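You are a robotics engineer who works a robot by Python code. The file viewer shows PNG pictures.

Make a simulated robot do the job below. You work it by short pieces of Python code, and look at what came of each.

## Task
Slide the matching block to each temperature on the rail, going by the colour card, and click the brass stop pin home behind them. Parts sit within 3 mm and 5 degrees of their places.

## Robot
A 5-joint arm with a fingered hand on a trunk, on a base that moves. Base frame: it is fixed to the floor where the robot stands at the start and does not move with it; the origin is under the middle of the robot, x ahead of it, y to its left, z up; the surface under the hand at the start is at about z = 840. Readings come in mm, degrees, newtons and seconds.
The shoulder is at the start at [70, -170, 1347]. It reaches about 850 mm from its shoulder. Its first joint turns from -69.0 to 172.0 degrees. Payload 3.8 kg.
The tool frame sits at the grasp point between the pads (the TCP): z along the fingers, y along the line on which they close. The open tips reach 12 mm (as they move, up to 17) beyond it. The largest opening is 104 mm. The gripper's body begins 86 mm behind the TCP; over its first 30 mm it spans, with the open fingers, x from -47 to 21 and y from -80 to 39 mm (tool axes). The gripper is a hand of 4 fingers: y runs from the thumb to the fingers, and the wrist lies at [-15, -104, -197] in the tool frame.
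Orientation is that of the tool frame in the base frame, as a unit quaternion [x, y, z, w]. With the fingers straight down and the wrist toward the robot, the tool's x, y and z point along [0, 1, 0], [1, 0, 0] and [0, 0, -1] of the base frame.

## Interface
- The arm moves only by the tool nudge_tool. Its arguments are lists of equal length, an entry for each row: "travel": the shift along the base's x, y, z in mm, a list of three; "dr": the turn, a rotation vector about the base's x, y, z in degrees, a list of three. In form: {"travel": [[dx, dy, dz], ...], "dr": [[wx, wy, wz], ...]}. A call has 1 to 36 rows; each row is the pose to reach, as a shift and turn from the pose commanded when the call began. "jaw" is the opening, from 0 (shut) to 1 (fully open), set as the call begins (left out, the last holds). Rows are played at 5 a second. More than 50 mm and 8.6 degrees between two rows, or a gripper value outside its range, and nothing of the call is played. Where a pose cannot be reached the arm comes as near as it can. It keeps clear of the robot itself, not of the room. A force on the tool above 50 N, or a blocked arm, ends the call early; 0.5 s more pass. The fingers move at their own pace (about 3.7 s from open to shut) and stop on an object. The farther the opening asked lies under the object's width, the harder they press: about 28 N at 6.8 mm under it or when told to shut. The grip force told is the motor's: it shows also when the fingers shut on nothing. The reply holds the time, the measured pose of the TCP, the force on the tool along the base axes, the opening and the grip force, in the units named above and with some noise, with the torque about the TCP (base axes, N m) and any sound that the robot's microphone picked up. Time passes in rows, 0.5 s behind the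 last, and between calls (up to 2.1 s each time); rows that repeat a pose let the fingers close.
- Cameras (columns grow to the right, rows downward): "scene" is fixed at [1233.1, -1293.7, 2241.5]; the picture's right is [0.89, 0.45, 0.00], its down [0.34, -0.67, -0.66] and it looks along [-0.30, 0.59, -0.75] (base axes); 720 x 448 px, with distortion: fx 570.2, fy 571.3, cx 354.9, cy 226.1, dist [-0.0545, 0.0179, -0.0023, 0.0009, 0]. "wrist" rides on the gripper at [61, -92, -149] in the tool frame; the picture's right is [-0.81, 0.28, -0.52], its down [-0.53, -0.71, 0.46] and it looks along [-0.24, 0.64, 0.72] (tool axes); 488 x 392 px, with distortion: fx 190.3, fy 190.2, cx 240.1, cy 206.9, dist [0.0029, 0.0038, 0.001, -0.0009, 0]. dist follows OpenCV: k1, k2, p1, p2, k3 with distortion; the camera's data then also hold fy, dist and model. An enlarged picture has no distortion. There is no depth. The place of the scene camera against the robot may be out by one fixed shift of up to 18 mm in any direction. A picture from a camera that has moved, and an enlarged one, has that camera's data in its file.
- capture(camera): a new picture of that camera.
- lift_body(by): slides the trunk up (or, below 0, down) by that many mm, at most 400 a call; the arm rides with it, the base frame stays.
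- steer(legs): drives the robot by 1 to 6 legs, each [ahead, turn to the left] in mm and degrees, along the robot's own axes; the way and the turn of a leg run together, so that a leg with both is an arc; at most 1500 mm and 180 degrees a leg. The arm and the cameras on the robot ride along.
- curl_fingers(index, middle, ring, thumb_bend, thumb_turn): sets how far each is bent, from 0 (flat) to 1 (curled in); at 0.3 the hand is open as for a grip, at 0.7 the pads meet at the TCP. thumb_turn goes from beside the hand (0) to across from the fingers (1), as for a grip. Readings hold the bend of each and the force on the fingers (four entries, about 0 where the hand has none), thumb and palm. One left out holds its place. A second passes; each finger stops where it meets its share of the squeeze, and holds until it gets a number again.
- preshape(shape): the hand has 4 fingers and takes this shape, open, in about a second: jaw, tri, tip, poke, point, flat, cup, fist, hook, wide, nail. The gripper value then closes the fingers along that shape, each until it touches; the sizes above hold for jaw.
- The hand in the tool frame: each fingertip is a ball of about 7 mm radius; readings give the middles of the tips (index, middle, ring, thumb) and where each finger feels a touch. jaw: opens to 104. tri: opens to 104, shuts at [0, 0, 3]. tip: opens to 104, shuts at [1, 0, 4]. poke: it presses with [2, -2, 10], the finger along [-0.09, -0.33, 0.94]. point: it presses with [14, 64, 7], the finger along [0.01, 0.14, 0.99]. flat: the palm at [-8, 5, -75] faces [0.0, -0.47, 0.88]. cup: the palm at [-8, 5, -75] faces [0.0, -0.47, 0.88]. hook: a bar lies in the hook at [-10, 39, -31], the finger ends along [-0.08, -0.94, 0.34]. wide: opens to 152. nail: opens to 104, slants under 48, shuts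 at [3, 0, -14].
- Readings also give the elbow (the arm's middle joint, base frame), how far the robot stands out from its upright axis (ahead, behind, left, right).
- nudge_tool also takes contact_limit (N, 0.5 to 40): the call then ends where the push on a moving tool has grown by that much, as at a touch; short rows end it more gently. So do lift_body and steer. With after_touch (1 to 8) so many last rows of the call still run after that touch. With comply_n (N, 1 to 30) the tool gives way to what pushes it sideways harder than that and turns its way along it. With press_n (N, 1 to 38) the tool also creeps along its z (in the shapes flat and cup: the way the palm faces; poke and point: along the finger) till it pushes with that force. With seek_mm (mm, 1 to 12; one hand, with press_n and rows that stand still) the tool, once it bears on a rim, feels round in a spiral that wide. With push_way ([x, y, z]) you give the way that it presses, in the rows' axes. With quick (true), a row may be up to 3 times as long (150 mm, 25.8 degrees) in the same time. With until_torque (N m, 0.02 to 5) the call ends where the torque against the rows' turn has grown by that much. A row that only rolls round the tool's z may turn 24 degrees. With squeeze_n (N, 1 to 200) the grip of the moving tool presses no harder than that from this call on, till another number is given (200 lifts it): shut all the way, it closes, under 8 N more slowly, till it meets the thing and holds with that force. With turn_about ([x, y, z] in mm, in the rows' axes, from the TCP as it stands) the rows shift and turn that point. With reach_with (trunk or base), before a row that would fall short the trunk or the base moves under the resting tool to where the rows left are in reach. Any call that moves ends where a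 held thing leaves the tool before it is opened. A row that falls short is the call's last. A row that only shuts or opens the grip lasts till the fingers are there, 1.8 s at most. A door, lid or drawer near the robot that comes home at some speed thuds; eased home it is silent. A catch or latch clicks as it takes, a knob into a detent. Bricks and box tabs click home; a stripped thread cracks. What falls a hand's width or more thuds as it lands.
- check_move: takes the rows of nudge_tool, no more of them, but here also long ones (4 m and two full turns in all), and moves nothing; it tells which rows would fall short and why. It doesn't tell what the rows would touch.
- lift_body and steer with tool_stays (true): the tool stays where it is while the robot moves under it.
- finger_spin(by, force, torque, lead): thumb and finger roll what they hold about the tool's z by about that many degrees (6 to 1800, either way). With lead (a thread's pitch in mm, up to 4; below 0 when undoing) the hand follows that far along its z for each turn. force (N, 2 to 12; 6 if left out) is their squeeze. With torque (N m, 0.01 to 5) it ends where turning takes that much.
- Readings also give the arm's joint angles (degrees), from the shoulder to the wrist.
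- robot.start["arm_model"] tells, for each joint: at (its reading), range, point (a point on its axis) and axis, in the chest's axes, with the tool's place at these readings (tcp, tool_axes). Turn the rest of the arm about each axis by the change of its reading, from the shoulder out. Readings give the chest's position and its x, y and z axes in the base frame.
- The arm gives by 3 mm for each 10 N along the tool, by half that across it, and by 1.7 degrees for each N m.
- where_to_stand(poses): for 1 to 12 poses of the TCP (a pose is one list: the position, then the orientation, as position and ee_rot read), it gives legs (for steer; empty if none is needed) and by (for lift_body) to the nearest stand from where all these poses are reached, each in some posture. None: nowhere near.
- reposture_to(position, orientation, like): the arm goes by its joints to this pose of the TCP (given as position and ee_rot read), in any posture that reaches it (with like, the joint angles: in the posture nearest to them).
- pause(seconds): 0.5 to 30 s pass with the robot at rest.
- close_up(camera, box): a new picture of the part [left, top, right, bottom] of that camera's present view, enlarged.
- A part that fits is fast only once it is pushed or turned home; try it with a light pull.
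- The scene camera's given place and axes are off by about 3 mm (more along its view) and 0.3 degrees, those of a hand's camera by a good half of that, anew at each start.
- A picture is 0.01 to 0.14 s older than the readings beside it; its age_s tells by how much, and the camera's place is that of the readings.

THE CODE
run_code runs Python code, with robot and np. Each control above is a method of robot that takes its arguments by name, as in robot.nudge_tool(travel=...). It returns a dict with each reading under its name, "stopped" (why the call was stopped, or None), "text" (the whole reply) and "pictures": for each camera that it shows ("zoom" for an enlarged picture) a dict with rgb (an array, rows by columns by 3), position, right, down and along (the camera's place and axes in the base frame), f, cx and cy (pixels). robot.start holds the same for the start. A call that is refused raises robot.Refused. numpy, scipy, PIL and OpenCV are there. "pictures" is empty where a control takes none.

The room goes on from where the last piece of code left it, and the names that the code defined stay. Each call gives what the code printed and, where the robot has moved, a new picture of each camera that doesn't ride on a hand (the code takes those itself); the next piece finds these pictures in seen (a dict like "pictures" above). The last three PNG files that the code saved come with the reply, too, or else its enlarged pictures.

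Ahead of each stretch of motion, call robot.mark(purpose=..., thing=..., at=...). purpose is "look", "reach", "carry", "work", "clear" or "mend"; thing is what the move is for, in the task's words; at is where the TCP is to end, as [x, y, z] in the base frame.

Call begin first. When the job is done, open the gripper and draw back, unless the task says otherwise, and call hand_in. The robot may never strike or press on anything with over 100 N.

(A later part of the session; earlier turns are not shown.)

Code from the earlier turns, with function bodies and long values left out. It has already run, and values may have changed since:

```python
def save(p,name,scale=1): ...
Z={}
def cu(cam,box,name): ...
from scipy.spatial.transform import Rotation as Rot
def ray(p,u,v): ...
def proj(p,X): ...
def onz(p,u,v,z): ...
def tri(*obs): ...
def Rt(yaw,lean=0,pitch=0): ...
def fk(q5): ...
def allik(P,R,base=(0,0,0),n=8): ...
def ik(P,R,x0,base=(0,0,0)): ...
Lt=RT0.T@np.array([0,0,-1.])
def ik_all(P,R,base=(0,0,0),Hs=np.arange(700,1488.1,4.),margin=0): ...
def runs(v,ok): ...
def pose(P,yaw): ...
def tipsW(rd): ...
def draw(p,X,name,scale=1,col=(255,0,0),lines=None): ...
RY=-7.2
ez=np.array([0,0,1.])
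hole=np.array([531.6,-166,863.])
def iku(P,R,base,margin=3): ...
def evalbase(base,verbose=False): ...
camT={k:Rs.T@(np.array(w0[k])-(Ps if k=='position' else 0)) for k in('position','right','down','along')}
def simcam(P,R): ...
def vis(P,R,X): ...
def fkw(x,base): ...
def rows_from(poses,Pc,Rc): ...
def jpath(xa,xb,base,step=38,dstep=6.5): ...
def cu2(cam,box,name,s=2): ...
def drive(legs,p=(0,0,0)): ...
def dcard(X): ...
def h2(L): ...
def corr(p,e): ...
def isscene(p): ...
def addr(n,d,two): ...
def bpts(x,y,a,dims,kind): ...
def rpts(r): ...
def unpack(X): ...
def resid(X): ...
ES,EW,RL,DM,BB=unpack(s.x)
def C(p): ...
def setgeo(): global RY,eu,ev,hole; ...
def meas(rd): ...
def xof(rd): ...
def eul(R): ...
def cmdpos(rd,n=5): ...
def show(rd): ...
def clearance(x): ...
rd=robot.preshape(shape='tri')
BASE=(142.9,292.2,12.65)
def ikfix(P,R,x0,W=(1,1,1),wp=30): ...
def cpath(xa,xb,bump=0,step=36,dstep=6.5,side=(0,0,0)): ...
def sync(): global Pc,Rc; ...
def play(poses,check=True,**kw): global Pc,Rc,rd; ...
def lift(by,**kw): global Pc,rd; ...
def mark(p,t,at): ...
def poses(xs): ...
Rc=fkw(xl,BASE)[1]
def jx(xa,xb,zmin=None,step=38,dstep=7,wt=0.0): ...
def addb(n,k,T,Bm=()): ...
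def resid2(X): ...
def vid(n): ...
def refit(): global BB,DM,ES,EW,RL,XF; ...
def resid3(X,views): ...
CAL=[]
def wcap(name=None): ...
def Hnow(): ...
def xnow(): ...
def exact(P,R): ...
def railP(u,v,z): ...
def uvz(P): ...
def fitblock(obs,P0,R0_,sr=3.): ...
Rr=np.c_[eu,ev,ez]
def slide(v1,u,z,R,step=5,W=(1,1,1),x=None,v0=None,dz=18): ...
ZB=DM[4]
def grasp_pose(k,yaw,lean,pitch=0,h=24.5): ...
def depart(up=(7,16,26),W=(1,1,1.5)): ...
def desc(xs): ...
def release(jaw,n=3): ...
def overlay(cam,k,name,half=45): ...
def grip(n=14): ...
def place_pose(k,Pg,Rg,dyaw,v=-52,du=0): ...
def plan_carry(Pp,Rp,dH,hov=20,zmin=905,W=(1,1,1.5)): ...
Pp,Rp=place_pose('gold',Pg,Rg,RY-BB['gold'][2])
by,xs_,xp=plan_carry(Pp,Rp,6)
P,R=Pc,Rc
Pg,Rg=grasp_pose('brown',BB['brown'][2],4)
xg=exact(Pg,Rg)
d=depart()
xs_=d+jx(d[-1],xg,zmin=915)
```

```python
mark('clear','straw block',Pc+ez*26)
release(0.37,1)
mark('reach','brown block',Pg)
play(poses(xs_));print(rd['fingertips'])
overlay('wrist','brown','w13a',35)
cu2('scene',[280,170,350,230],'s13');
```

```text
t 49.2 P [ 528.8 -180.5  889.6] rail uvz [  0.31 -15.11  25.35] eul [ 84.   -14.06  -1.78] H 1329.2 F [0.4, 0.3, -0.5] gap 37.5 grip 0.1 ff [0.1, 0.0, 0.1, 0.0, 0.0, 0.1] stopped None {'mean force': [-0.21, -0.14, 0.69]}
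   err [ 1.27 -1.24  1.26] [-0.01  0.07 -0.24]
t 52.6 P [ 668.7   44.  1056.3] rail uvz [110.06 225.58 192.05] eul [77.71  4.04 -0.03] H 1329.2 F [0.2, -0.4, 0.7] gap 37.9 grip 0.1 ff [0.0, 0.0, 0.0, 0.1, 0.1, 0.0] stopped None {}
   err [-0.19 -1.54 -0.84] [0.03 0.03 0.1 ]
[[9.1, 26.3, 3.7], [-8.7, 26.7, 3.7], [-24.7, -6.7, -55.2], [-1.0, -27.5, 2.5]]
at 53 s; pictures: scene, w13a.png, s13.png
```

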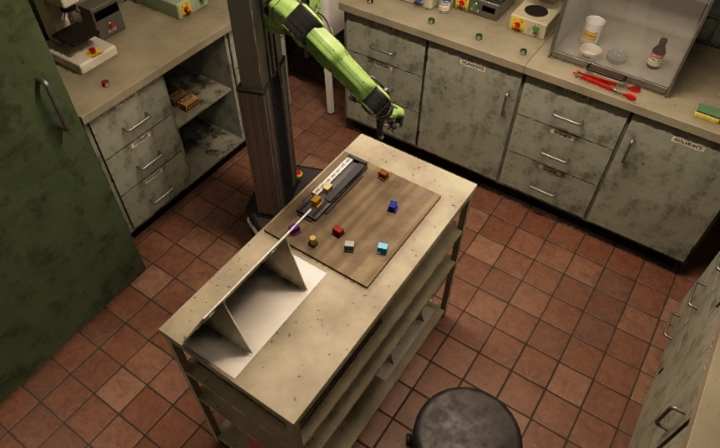

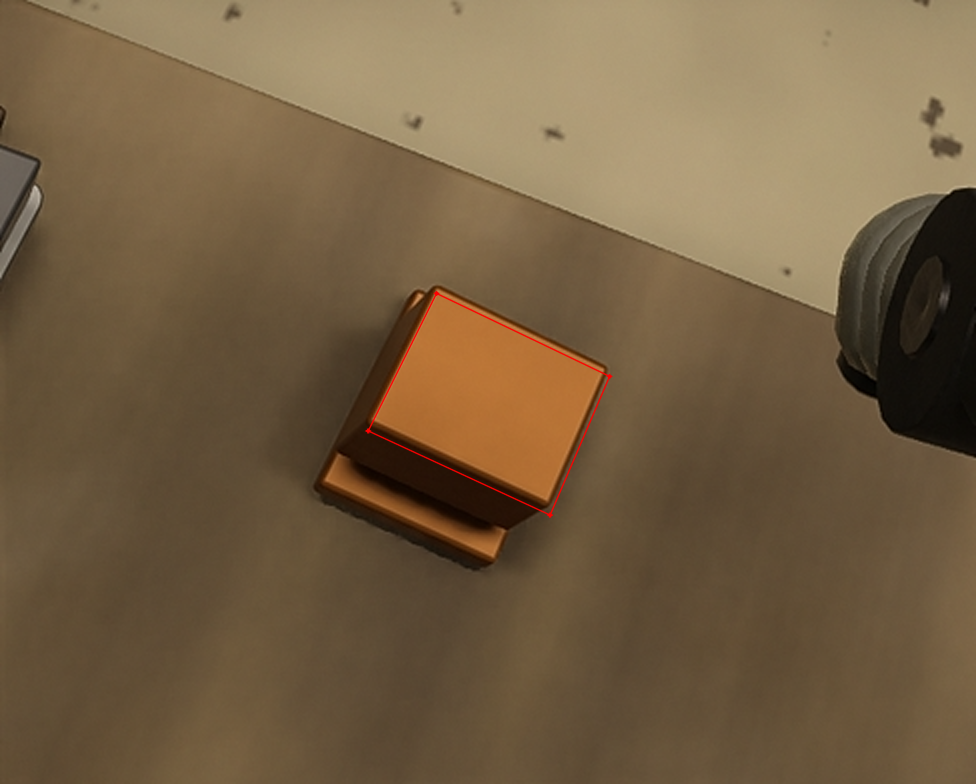

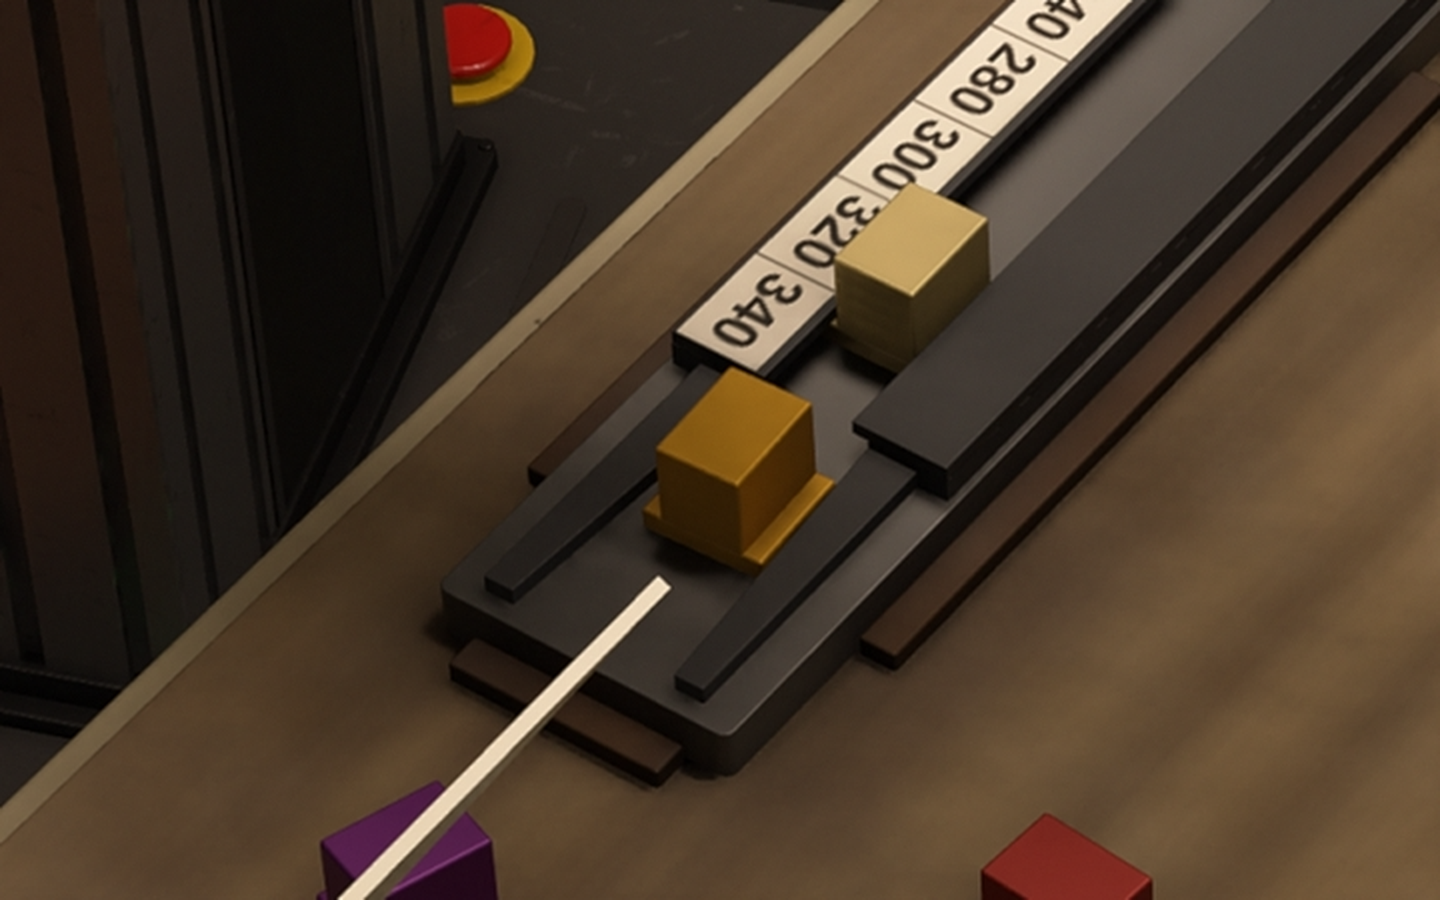

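```python
print('gold',uvz([onz(C(Z['s13']),*uv,hole[2]+27) for uv in h2([(731,366),(812,404),(738,487),(657,449)])]))
lift(Pg[2]-Pc[2])
assert not rd['stopped']
grip()
cu2('wrist',[180,190,300,300],'w14a')
Pp,Rp=place_pose('brown',Pg,Rg,RY-BB['brown'][2],du=-1.0)
by,xs_,xp=plan_carry(Pp,Rp,-1,hov=32)
```

```text
gold [[ -9.73  -2.35  27.  ]
 [ 11.86  -1.68  27.  ]
 [ 13.49 -30.91  27.  ]
 [ -7.9  -31.69  27.  ]]
t 55.2 P [669.3  46.3 877.6] rail uvz [110.35 227.93  13.35] eul [77.71  4.04 -0.03] H 1146.5 F [0.0, -0.9, -0.4] gap 37.9 grip 0.0 ff [0.0, 0.0, 0.0, 0.0, 0.0, 0.0] stopped None {}
   err [0.41 0.76 2.25]
t 56.9 P [669.8  46.2 876.5] rail uvz [110.86 227.9   12.25] eul [77.71  4.04 -0.03] H 1146.5 F [-0.3, 0.5, 0.3] gap 16.9 grip 14.4 ff [7.7, 5.7, 0.1, 0.0, 13.4, 0.1] stopped None {'mean force': [-0.27, 0.37, 0.01], 'touch': [[9.2, 10.2, 3.9], [-8.8, 11.0, 3.9], None, [-0.9, -12.2, 3.2]]}
   err [0.91 0.66 1.15] [0.03 0.03 0.1 ]
[[9.0, 14.5, 3.8], [-9.4, 14.7, 4.6], [-25.0, -7.5, -61.9], [0.3, -16.8, 2.5]]
exact [ -50.58   70.48   78.22    2.38   88.74 1407.33]
[ -50.92   70.91   78.34    2.42   89.24 1406.33] [-7.4   4.06  0.24] 110.13457831204921
lift 291.7851901054835
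[([111.0, 218.0, 292.0], [75.0, 4.0, -0.0], 359), ([111.0, 206.0, 279.0], [71.0, 4.0, -1.0], 340), ([111.0, 192.0, 263.0], [67.0, 4.0, -1.0], 317), ([110.0, 174.0, 246.0], [61.0, 5.0, -2.0], 294), ([107.0, 154.0, 228.0], [56.0, 5.0, -2.0], 269), ([103.0, 132.0, 209.0], [50.0, 5.0, -2.0], 247), ([98.0, 109.0, 190.0], [43.0, 5.0, -2.0], 226), ([90.0, 85.0, 171.0], [36.0, 5.0, -2.0], 210), ([81.0, 61.0, 153.0], [30.0, 5.0, -1.0], 197), ([70.0, 38.0, 135.0], [23.0, 5.0, -1.0], 184), ([58.0, 16.0, 118.0], [17.0, 5.0, -1.0], 170), ([45.0, -3.0, 103.0], [10.0, 4.0, -1.0], 156), ([32.0, -20.0, 88.0], [5.0, 4.0, -0.0], 145), ([19.0, -34.0, 76.0], [-0.0, 4.0, -0.0], 134), ([8.0, -45.0, 65.0], [-4.0, 4.0, 0.0], 122), ([-1.0, -52.0, 56.0], [-7.0, 4.0, 0.0], 110)]
at 57 s; pictures: scene, w14a.png
```

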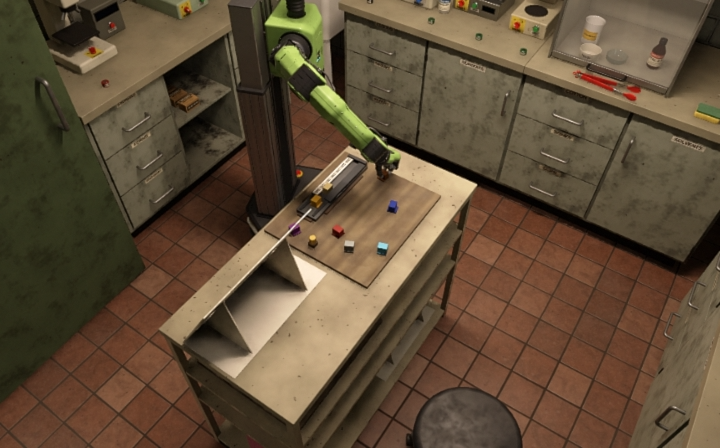

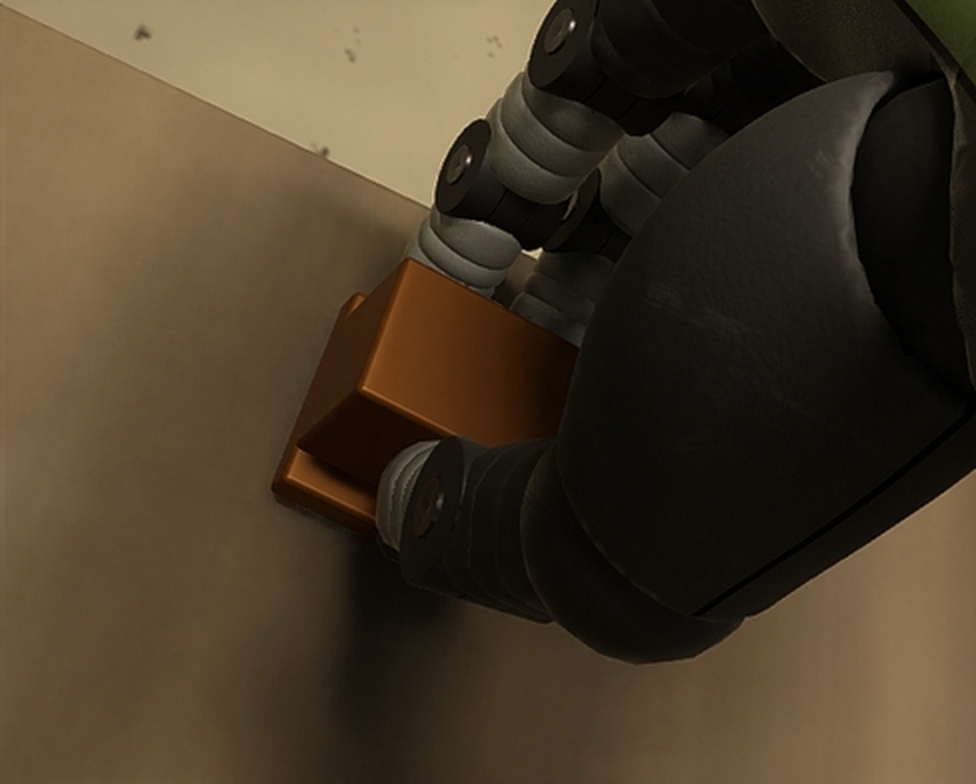

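```python
Pp,Rp=place_pose('brown',Pg,Rg,RY-BB['brown'][2],v=-53,du=-0.3)
by,xs_,xp=plan_carry(Pp,Rp,-1,hov=32)
mark('carry','brown block',Pp)
lift(by);play(poses(xs_));print(rd['fingertips'])
cu2('wrist',[150,190,300,320],'w15a')
cu2('scene',[275,175,345,235],'s15');
```

```text
exact [ -50.61   70.64   78.05    2.56   88.9  1406.63]
[ -50.94   71.07   78.16    2.61   89.4  1405.63] [-7.4   4.06  0.24] 109.01811478014845
lift 291.08945832662494
[([111.0, 218.0, 292.0], [75.0, 4.0, -0.0], 359), ([111.0, 206.0, 278.0], [71.0, 4.0, -1.0], 339), ([111.0, 191.0, 263.0], [67.0, 4.0, -1.0], 317), ([110.0, 174.0, 245.0], [61.0, 5.0, -2.0], 293), ([108.0, 154.0, 227.0], [56.0, 5.0, -2.0], 269), ([104.0, 132.0, 208.0], [50.0, 5.0, -2.0], 246), ([98.0, 109.0, 189.0], [43.0, 5.0, -2.0], 226), ([91.0, 85.0, 171.0], [36.0, 5.0, -2.0], 210), ([81.0, 61.0, 152.0], [30.0, 5.0, -1.0], 196), ([70.0, 37.0, 135.0], [23.0, 5.0, -1.0], 183), ([58.0, 15.0, 118.0], [17.0, 5.0, -1.0], 169), ([45.0, -4.0, 103.0], [10.0, 4.0, -1.0], 155), ([32.0, -21.0, 88.0], [5.0, 4.0, -0.0], 144), ([20.0, -35.0, 76.0], [-0.0, 4.0, -0.0], 133), ([9.0, -45.0, 65.0], [-4.0, 4.0, 0.0], 121), ([-0.0, -53.0, 56.0], [-7.0, 4.0, 0.0], 109)]
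t 60.7 P [ 669.4   46.  1166.2] rail uvz [110.49 227.65 301.95] eul [77.71  4.04 -0.03] H 1437.9 F [-0.1, -0.1, -1.3] gap 16.9 grip 14.0 ff [7.4, 6.1, 0.1, 0.1, 13.3, 0.0] stopped None {'touch': [[8.5, 9.6, 4.1], [-9.2, 9.0, 4.2], None, [-0.2, -12.3, 3.0]]}
   err [ 0.51  0.46 -0.24]
t 64.5 P [ 524.5 -217.9  920.6] rail uvz [  0.88 -52.75  56.35] eul [-7.32  4.28  0.36] H 1437.4 F [0.5, 0.3, -0.9] gap 16.9 grip 14.5 ff [7.4, 5.9, 0.0, 0.0, 13.4, 0.0] stopped None {'touch': [[9.2, 9.8, 3.9], [-9.5, 10.0, 3.3], None, [0.1, -12.3, 3.2]]}
   err [ 1.23  0.34 -0.15] [0.23 0.08 0.09]
[[9.0, 14.5, 3.8], [-9.4, 14.7, 4.6], [-25.4, -5.2, -66.1], [0.3, -16.8, 2.5]]
at 65 s; pictures: scene, w15a.png, s15.png
```

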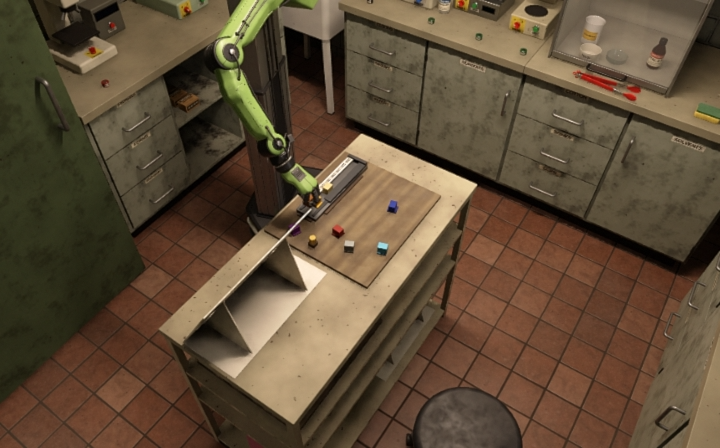

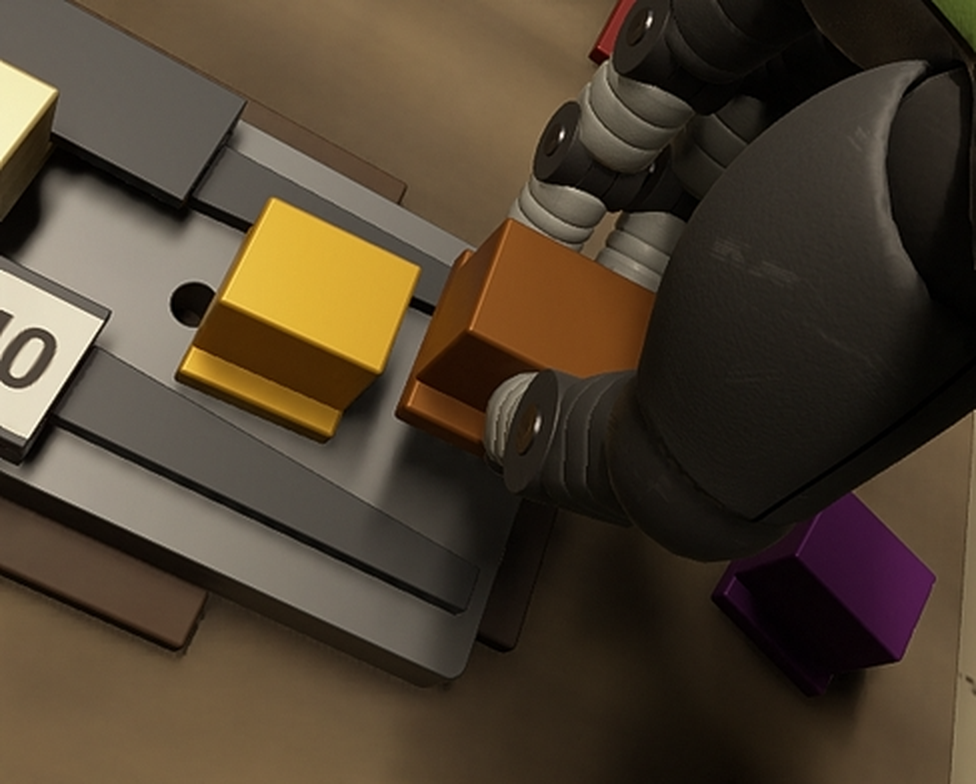

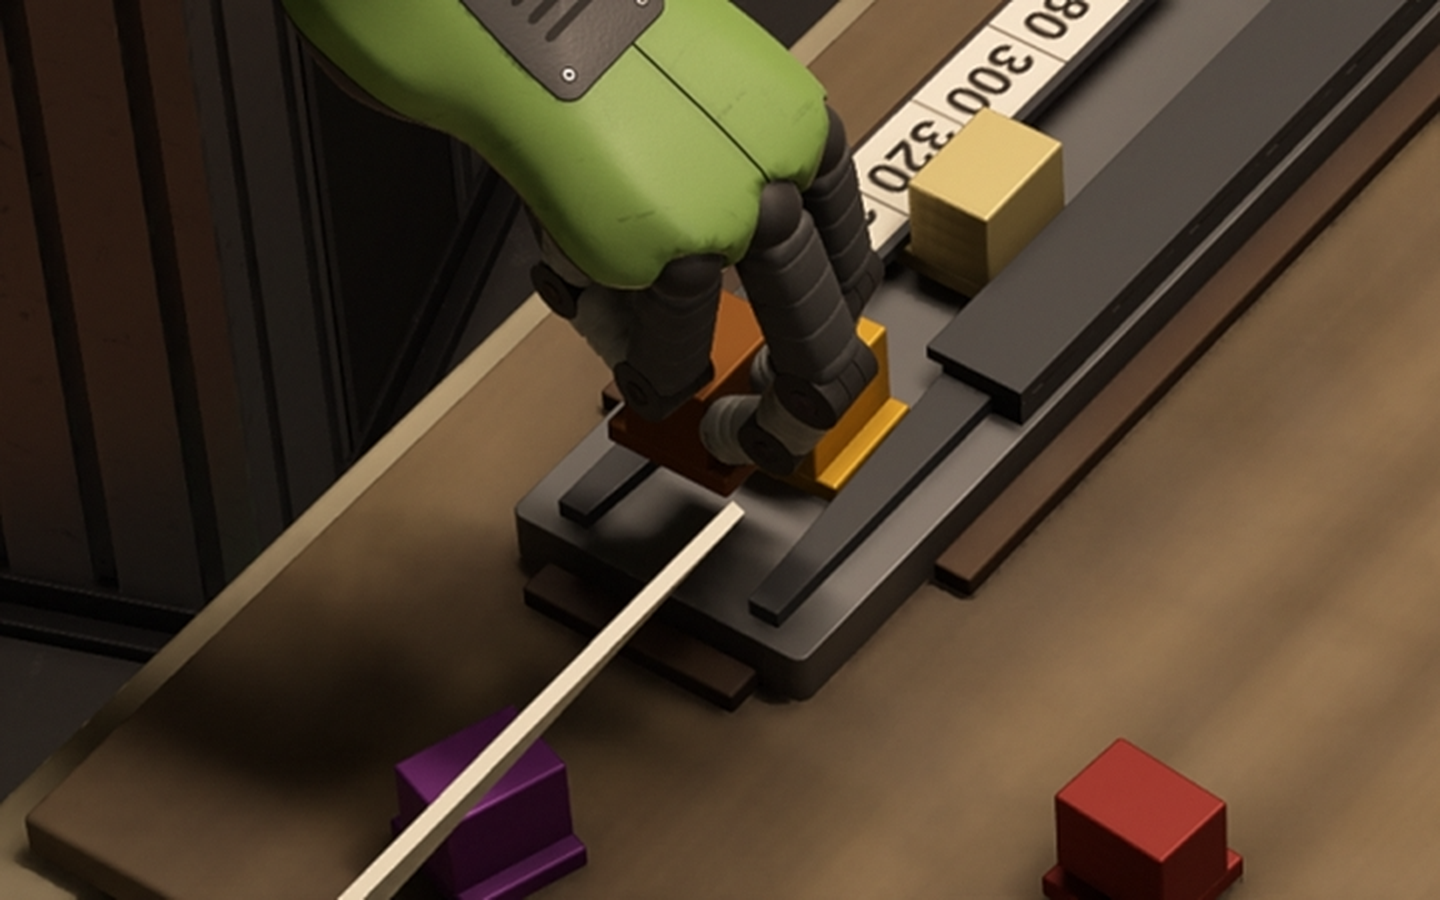

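```python
xb=fitblock([('w15a',(10.7,14.7,27.3),(510,217)),('w15a',(-10.7,14.7,27.3),(467,330)),('w15a',(-15.7,14.7,.3),(395,416)),('s15',(-15.7,-14.7,.3),(609,440)),('s15',(15.7,-14.7,.3),(727,498))],railP(0,-53,31.5),Rr);b=uvz(xb[:3]);c=uvz(Pc);print(c)
assert abs(b[0])<2 and b[1]<-49.5 and abs(b[2]-31.5)<2
lift(-32,contact_limit=6)
assert not rd['stopped']
xs_=slide(28,c[0]-b[0],uvz(Pc)[2],Rt(RY-0.5*xb[5],4,0),W=(1,1,1.5));desc(xs_[::3])
mark('work','brown block',poses(xs_)[-1][0])
play(poses(xs_),contact_limit=9)
cu2('wrist',[100,150,300,320],'w16a')
cu2('scene',[290,160,360,220],'s16');
```

```text
block bottom uvz [  0.85 -51.05  31.52] rot uvz [-0.56  0.6   1.04] res 0.4
[ -0.3  -53.24  56.5 ]
t 67.0 P [ 523.8 -217.7  889.8] rail uvz [  0.16 -52.64  25.55] eul [-7.15  4.29  0.19] H 1406.5 F [0.1, 0.6, -0.4] gap 16.9 grip 14.0 ff [7.3, 6.1, 0.0, 0.0, 13.6, 0.1] stopped None {'touch': [[9.3, 8.8, 3.3], [-9.1, 10.0, 3.7], None, [0.4, -12.7, 3.4]]}
   err [0.53 0.54 1.05]
[([-1.0, -49.0, 24.0], [-8.0, 4.0, 1.0], 113), ([-1.0, -34.0, 24.0], [-8.0, 4.0, 1.0], 127), ([-1.0, -20.0, 24.0], [-8.0, 4.0, 1.0], 141), ([-1.0, -5.0, 24.0], [-8.0, 4.0, 1.0], 156), ([-1.0, 9.0, 24.0], [-8.0, 4.0, 0.0], 170), ([-1.0, 23.0, 24.0], [-8.0, 4.0, -0.0], 184)]
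t 70.7 P [ 533.4 -138.9  889.1] rail uvz [-0.5  26.74 24.85] eul [-8.1   4.25 -0.35] H 1404.4 F [-0.3, -1.7, 1.9] gap 17.0 grip 13.9 ff [7.9, 6.1, 0.0, 0.0, 14.0, 0.0] stopped None {'touch': [[9.5, 9.4, 4.3], [-8.9, 10.0, 2.8], None, [0.1, -13.5, 2.8]]}
   err [ 0.67 -1.35  0.35] [ 0.25  0.19 -0.15]
at 71 s; pictures: scene, w16a.png, s16.png
```

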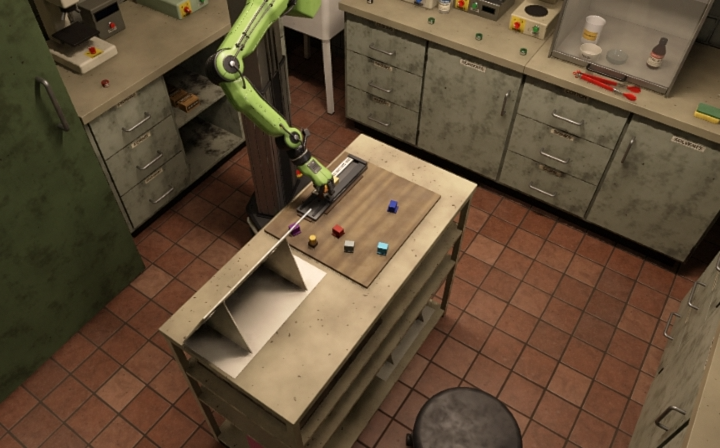

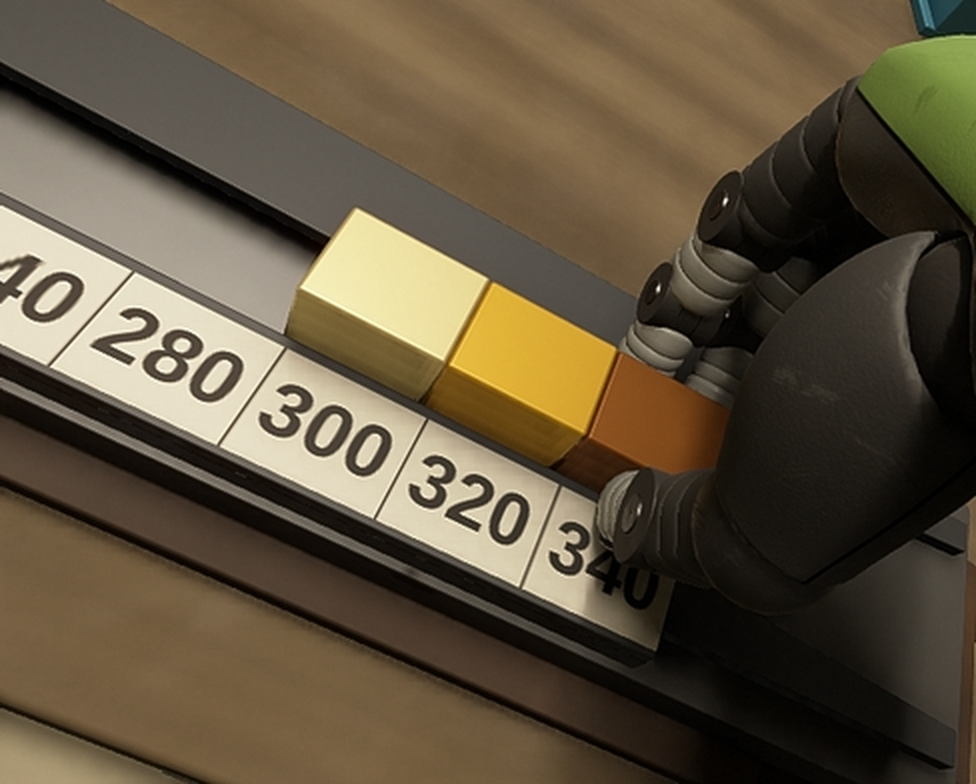

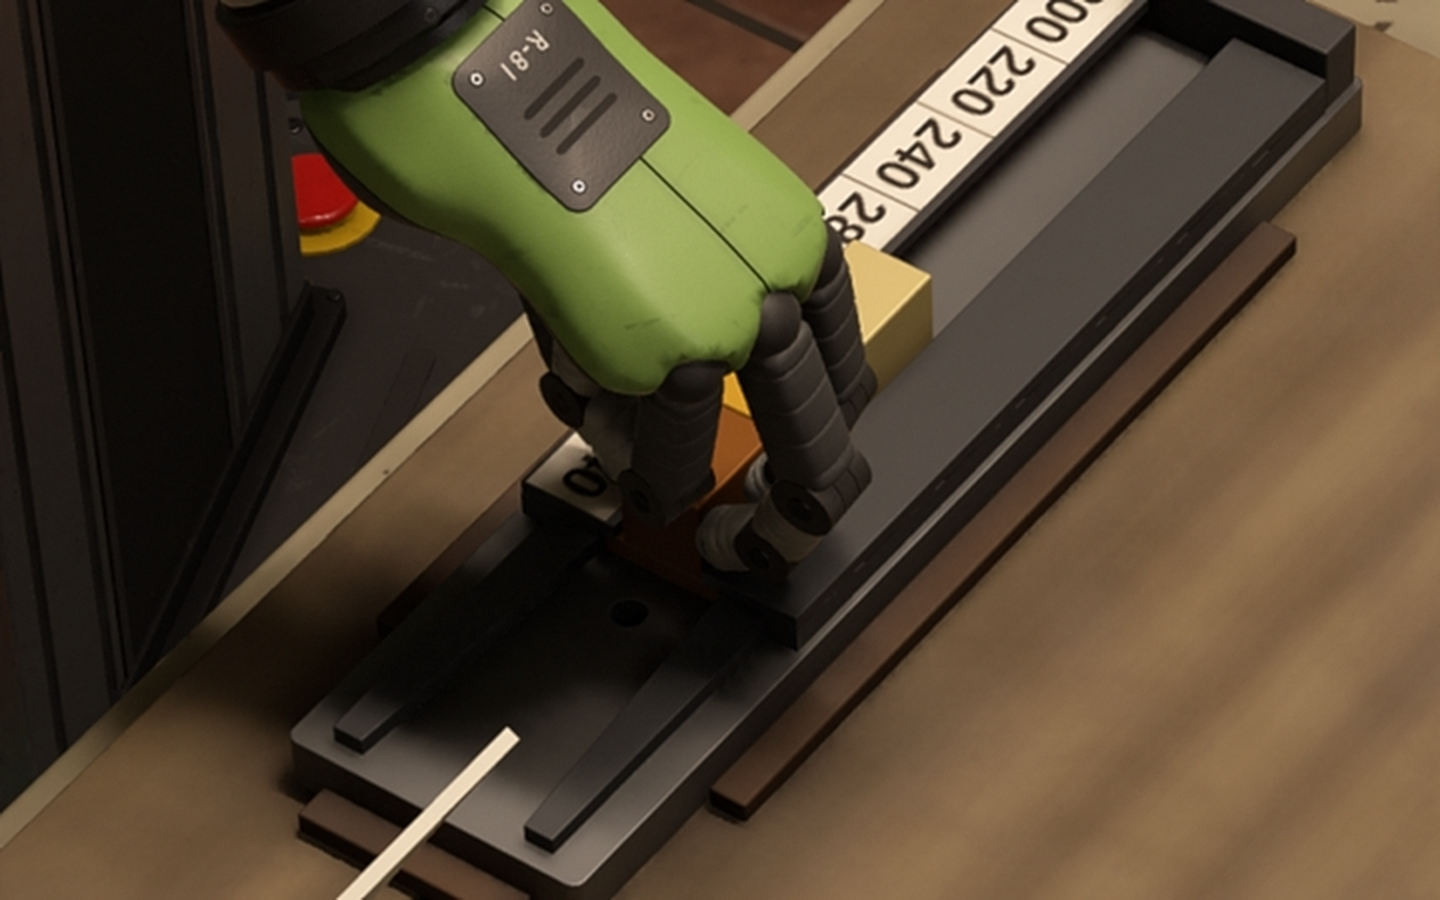

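```python
Pg,Rg=grasp_pose('purple',BB['purple'][2],0);xg=exact(Pg,Rg);print(xg,clearance(xg))
d=depart((7,15,22));xs_=d+jx(d[-1],xg,zmin=908);desc(xs_)
cl=[clearance(np.r_[xg[:5],h]) for h in np.linspace(xg[5],Hnow(),5)];print(cl)
assert min(cl)>10 and Hnow()-xg[5]>22
mark('clear','brown block',Pc+ez*22)
release(0.32,1)
mark('reach','violet block',Pg)
play(poses(xs_));print(rd['fingertips'])
overlay('wrist','purple','w17a',55);wcap('w17')
cu2('scene',[265,190,345,255],'s17');
```

```text
[ -53.4    75.24   70.59   -3.45  106.61 1373.05] 14.23936122559484
[([-1.0, 28.0, 31.0], [-8.0, 4.0, 1.0], 189), ([-1.0, 28.0, 39.0], [-8.0, 3.0, 3.0], 191), ([-1.0, 28.0, 46.0], [-8.0, 1.0, 5.0], 192), ([5.0, 7.0, 45.0], [-10.0, 1.0, 5.0], 170), ([13.0, -23.0, 44.0], [-13.0, 0.0, 4.0], 137), ([18.0, -58.0, 44.0], [-17.0, -0.0, 2.0], 99), ([18.0, -93.0, 44.0], [-20.0, -0.0, 1.0], 61), ([14.0, -123.0, 44.0], [-24.0, -0.0, 1.0], 27), ([10.0, -143.0, 44.0], [-26.0, -0.0, -0.0], 6)]
[np.float64(14.23936122559484), np.float64(10.561685423141832), np.float64(7.331308382164191), np.float64(5.418123195713571), np.float64(6.194604756239229)]
Traceback (most recent call last):
  File "code46", line 4, in <module>
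    assert min(cl)>10 and Hnow()-xg[5]>22
           ^^^^^^^^^^^^^^^^^^^^^^^^^^^^^^
AssertionError
at 71 s; pictures: none, as the robot has not moved
```

```python
SPH=np.array([[9,26,4,8],[10,42,-6,10],[11,52,-32,12],[12,26,-78,13],[-9,26,4,8],[-10,42,-6,10],[-11,54,-31,12],[-11,28,-78,13],[-30,25,-28,14],[-32,25,-50,13],[-34,25,-75,14],[-27,-3,-38,11],[0,-28,3,9],[0,-35,-15,11],[2,-45,-45,13],[5,-50,-75,20]]+[[a,b,c,14] for a in(-33,10) for b,c in[(20,-90),(0,-85),(-20,-100),(-45,-110),(-60,-120),(-20,-120)]],float)
def clearance(x):
    P,R,pts=fkw(x,BASE);tt=np.linspace(0,1,8)[:,None]
    return min((dcard(P+SPH[:,:3]@R.T)-SPH[:,3]).min(),dcard(pts[2]+(pts[3]-pts[2])*tt).min()-48,dcard(pts[3]+R@Lt*100*tt).min()-40,dcard(P+R@camT['position'])[0]-35)
for n,uv,xx in [('s16',(641,497),-38)]:
    o,dd=ray(C(Z[n]),*h2([uv])[0]);o=Rc.T@(o-Pc);dd=Rc.T@dd;print('ring joint',o+dd*(xx-o[0])/dd[0])
Pg,Rg=grasp_pose('purple',BB['purple'][2],-2);xg=exact(Pg,Rg);print(xg,clearance(xg))
d=depart((7,15,22));xs_=d+jx(d[-1],xg,zmin=905,step=30);desc(xs_)
cl=[clearance(np.r_[xg[:5],h]) for h in np.linspace(xg[5],Hnow()+30,7)];print(cl)
assert min(cl)>15 and Hnow()-xg[5]>22
mark('clear','brown block',Pc+ez*22)
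release(0.32,1)
mark('reach','violet block',Pg)
play(poses(xs_));print(rd['fingertips'])
overlay('wrist','purple','w17a',55);wcap('w17')
cu2('scene',[265,190,345,255],'s17');
```

```text
ring joint [-38.    18.03 -34.42]
[ -54.32   76.15   72.25   -6.41  106.6  1372.24] 20.174603607233628
[([-1.0, 28.0, 31.0], [-8.0, 4.0, 1.0], 190), ([-1.0, 28.0, 39.0], [-8.0, 3.0, 3.0], 191), ([-1.0, 28.0, 46.0], [-8.0, 1.0, 5.0], 194), ([2.0, 14.0, 45.0], [-10.0, 1.0, 5.0], 179), ([5.0, -7.0, 43.0], [-12.0, 0.0, 4.0], 158), ([9.0, -31.0, 41.0], [-14.0, -0.0, 4.0], 134), ([11.0, -58.0, 41.0], [-17.0, -1.0, 3.0], 107), ([12.0, -85.0, 41.0], [-20.0, -1.0, 2.0], 80), ([12.0, -109.0, 42.0], [-22.0, -2.0, 1.0], 56), ([11.0, -129.0, 43.0], [-25.0, -2.0, 1.0], 38), ([10.0, -143.0, 44.0], [-26.0, -2.0, 0.0], 26)]
[np.float64(20.174603607233628), np.float64(21.353917951604707), np.float64(23.24029602174626), np.float64(25.73315909271537), np.float64(28.726483188158788), np.float64(30.617372898329087), np.float64(31.334416815238036)]
t 72.5 P [ 533.8 -138.7  889. ] rail uvz [-0.13 26.99 24.75] eul [-8.1   4.25 -0.35] H 1404.4 F [-0.2, 0.3, 0.9] gap 33.0 grip 0.0 ff [0.1, 0.0, 0.0, 0.0, 0.0, 0.0] stopped None {'mean force': [-0.02, -0.38, 0.53]}
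   err [ 1.07 -1.15  0.25] [ 0.25  0.19 -0.15]
t 75.2 P [ 523.  -309.6  907.8] rail uvz [  11.23 -143.88   43.55] eul [-25.99  -2.04   0.19] H 1405.2 F [-0.7, -0.3, 0.4] gap 33.1 grip 0.1 ff [0.0, 0.1, 0.0, 0.1, 0.0, 0.1] stopped None {}
   err [ 1.59 -0.83 -0.94] [0.05 0.19 0.01]
[[8.9, 23.5, 3.2], [-9.7, 23.9, 3.6], [-25.3, -6.6, -56.5], [-1.2, -24.9, 3.6]]
at 75 s; pictures: scene, w17a.png, w17.png, s17.png
```

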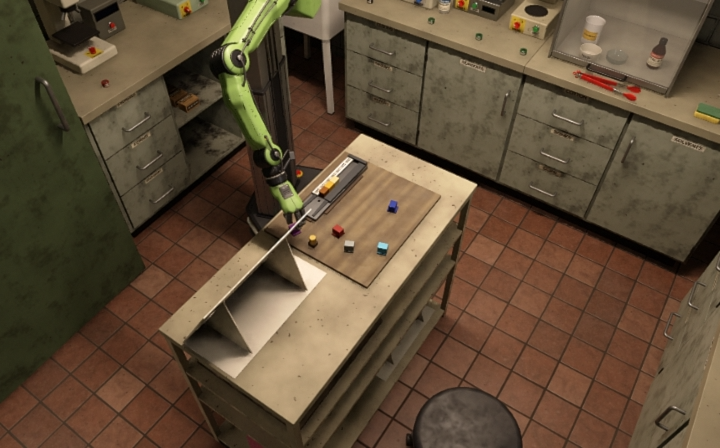

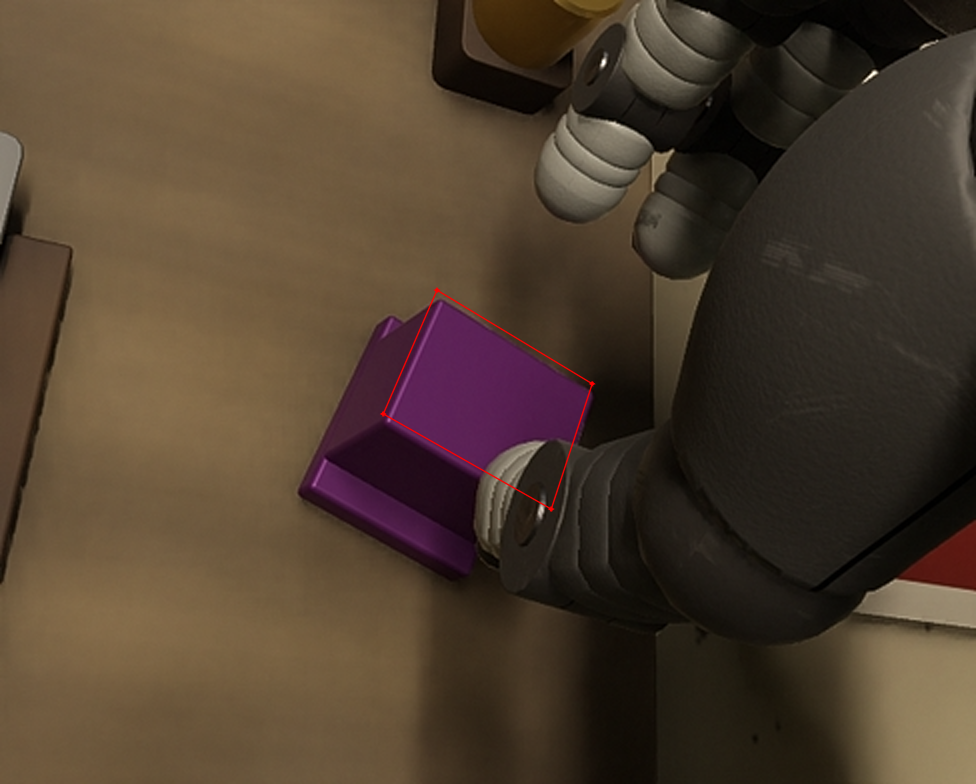

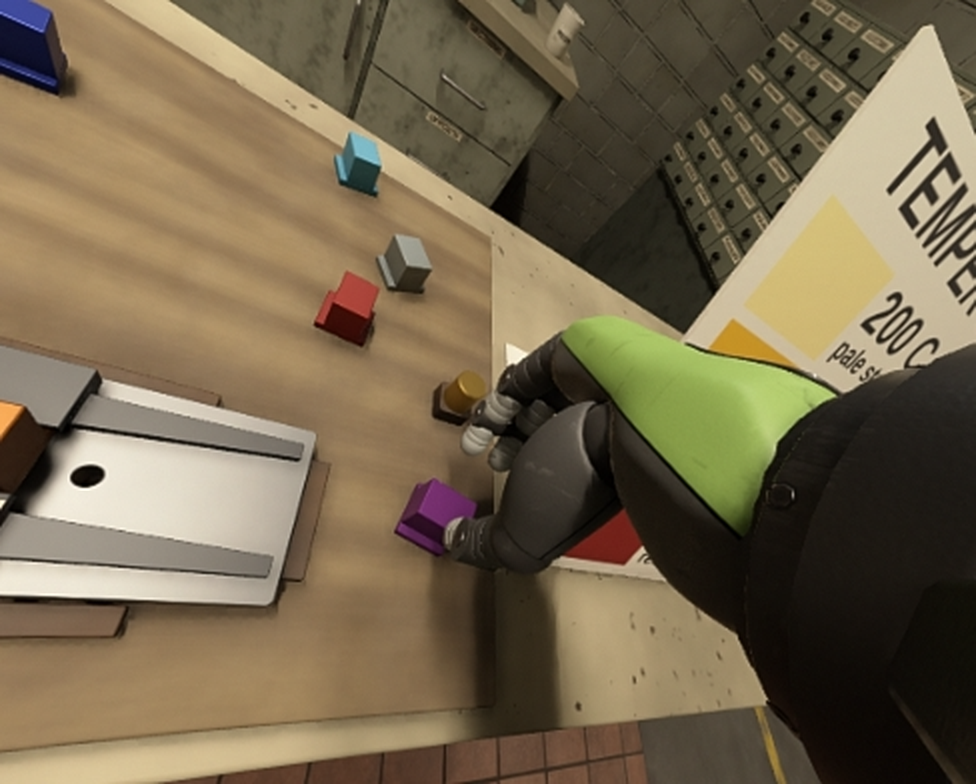

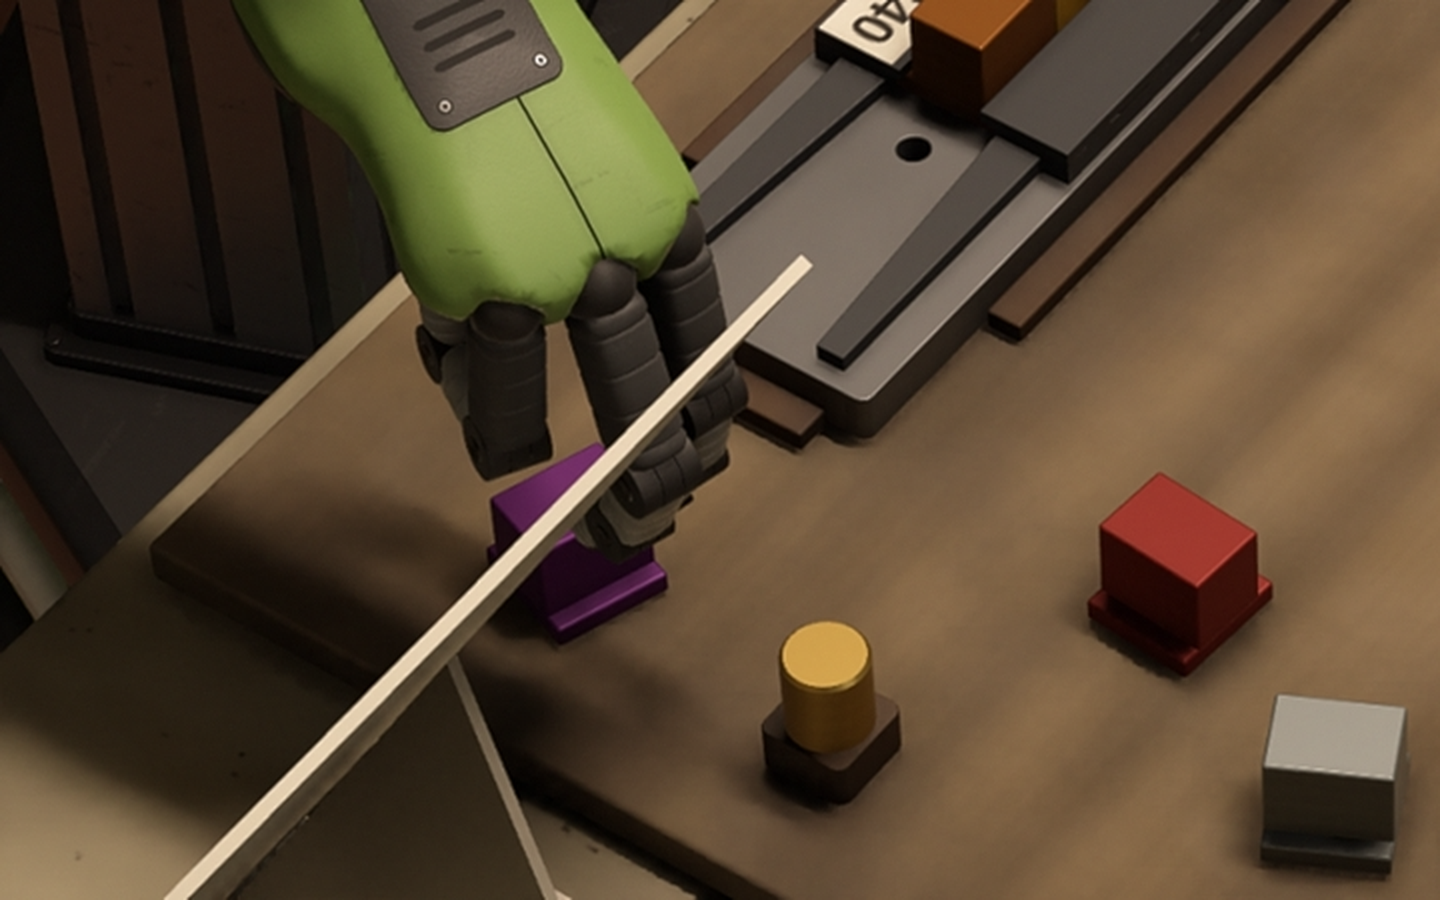

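```python
lift(Pg[2]-Pc[2],contact_limit=5)
assert not rd['stopped']
grip()
def held(): 
    f=rd['finger forces'];assert min(f[0],f[1])>3 and f[4]>8 and 14<rd['finger_gap']<30
    T=np.array(rd['fingertips']);return ((T[0,1]+T[1,1])/2+T[3,1])/2
yc=held()
Pp,Rp=place_pose('purple',Pg,Rg,RY-BB['purple'][2],v=-52,du=-1.5-yc)
by,xs_,xp=plan_carry(Pp,Rp,-5,hov=16,zmin=903)
assert by>35
mark('carry','violet block',Pp)
lift(by);play(poses(xs_));print(rd['fingertips'])
cu2('wrist',[150,190,300,320],'w18a')
cu2('scene',[275,175,345,235],'s18');
```

```text
t 77.8 P [ 523.  -309.4  874.3] rail uvz [  11.2  -143.68   10.05] eul [-25.99  -1.94   0.13] H 1371.2 F [-0.2, -0.2, 0.3] gap 33.1 grip 0.0 ff [0.1, 0.1, 0.1, 0.0, 0.0, 0.0] stopped None {}
   err [ 1.59 -0.63 -1.05]
t 79.5 P [ 523.2 -309.2  874.3] rail uvz [  11.38 -143.45   10.05] eul [-25.83  -2.     0.04] H 1371.2 F [0.6, 0.8, -0.1] gap 12.3 grip 13.7 ff [8.1, 6.3, 0.0, 0.0, 14.3, 0.1] stopped None {'mean force': [0.27, -0.09, 0.39], 'touch': [[7.9, 6.0, 5.4], [-9.2, 5.8, 4.0], None, [0.3, -16.1, 2.0]]}
   err [ 1.79 -0.43 -1.05] [0.01 0.04 0.17]
[[8.0, 10.8, 4.8], [-9.0, 11.4, 3.6], [-24.5, -6.6, -60.9], [-1.0, -21.5, 3.0]]
Traceback (most recent call last):
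  File "code48", line 7, in <module>
    yc=held()
  File "code48", line 5, in held
    f=rd['finger forces'];assert min(f[0],f[1])>3 and f[4]>8 and 14<rd['finger_gap']<30
                                 ^^^^^^^^^^^^^^^^^^^^^^^^^^^^^^^^^^^^^^^^^^^^^^^^^^^^^^
AssertionError
at 79 s; pictures: scene
```

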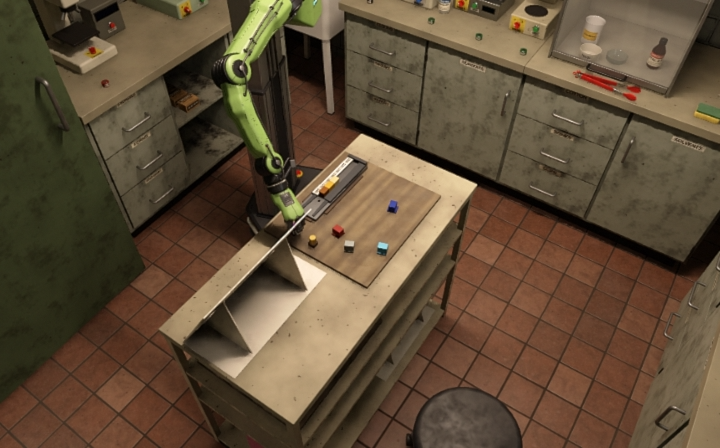

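```python
cu2('wrist',[180,190,300,310],'w18a')
cu2('scene',[270,205,330,250],'s18');
```

```text
at 79 s; pictures: w18a.png, s18.png
```

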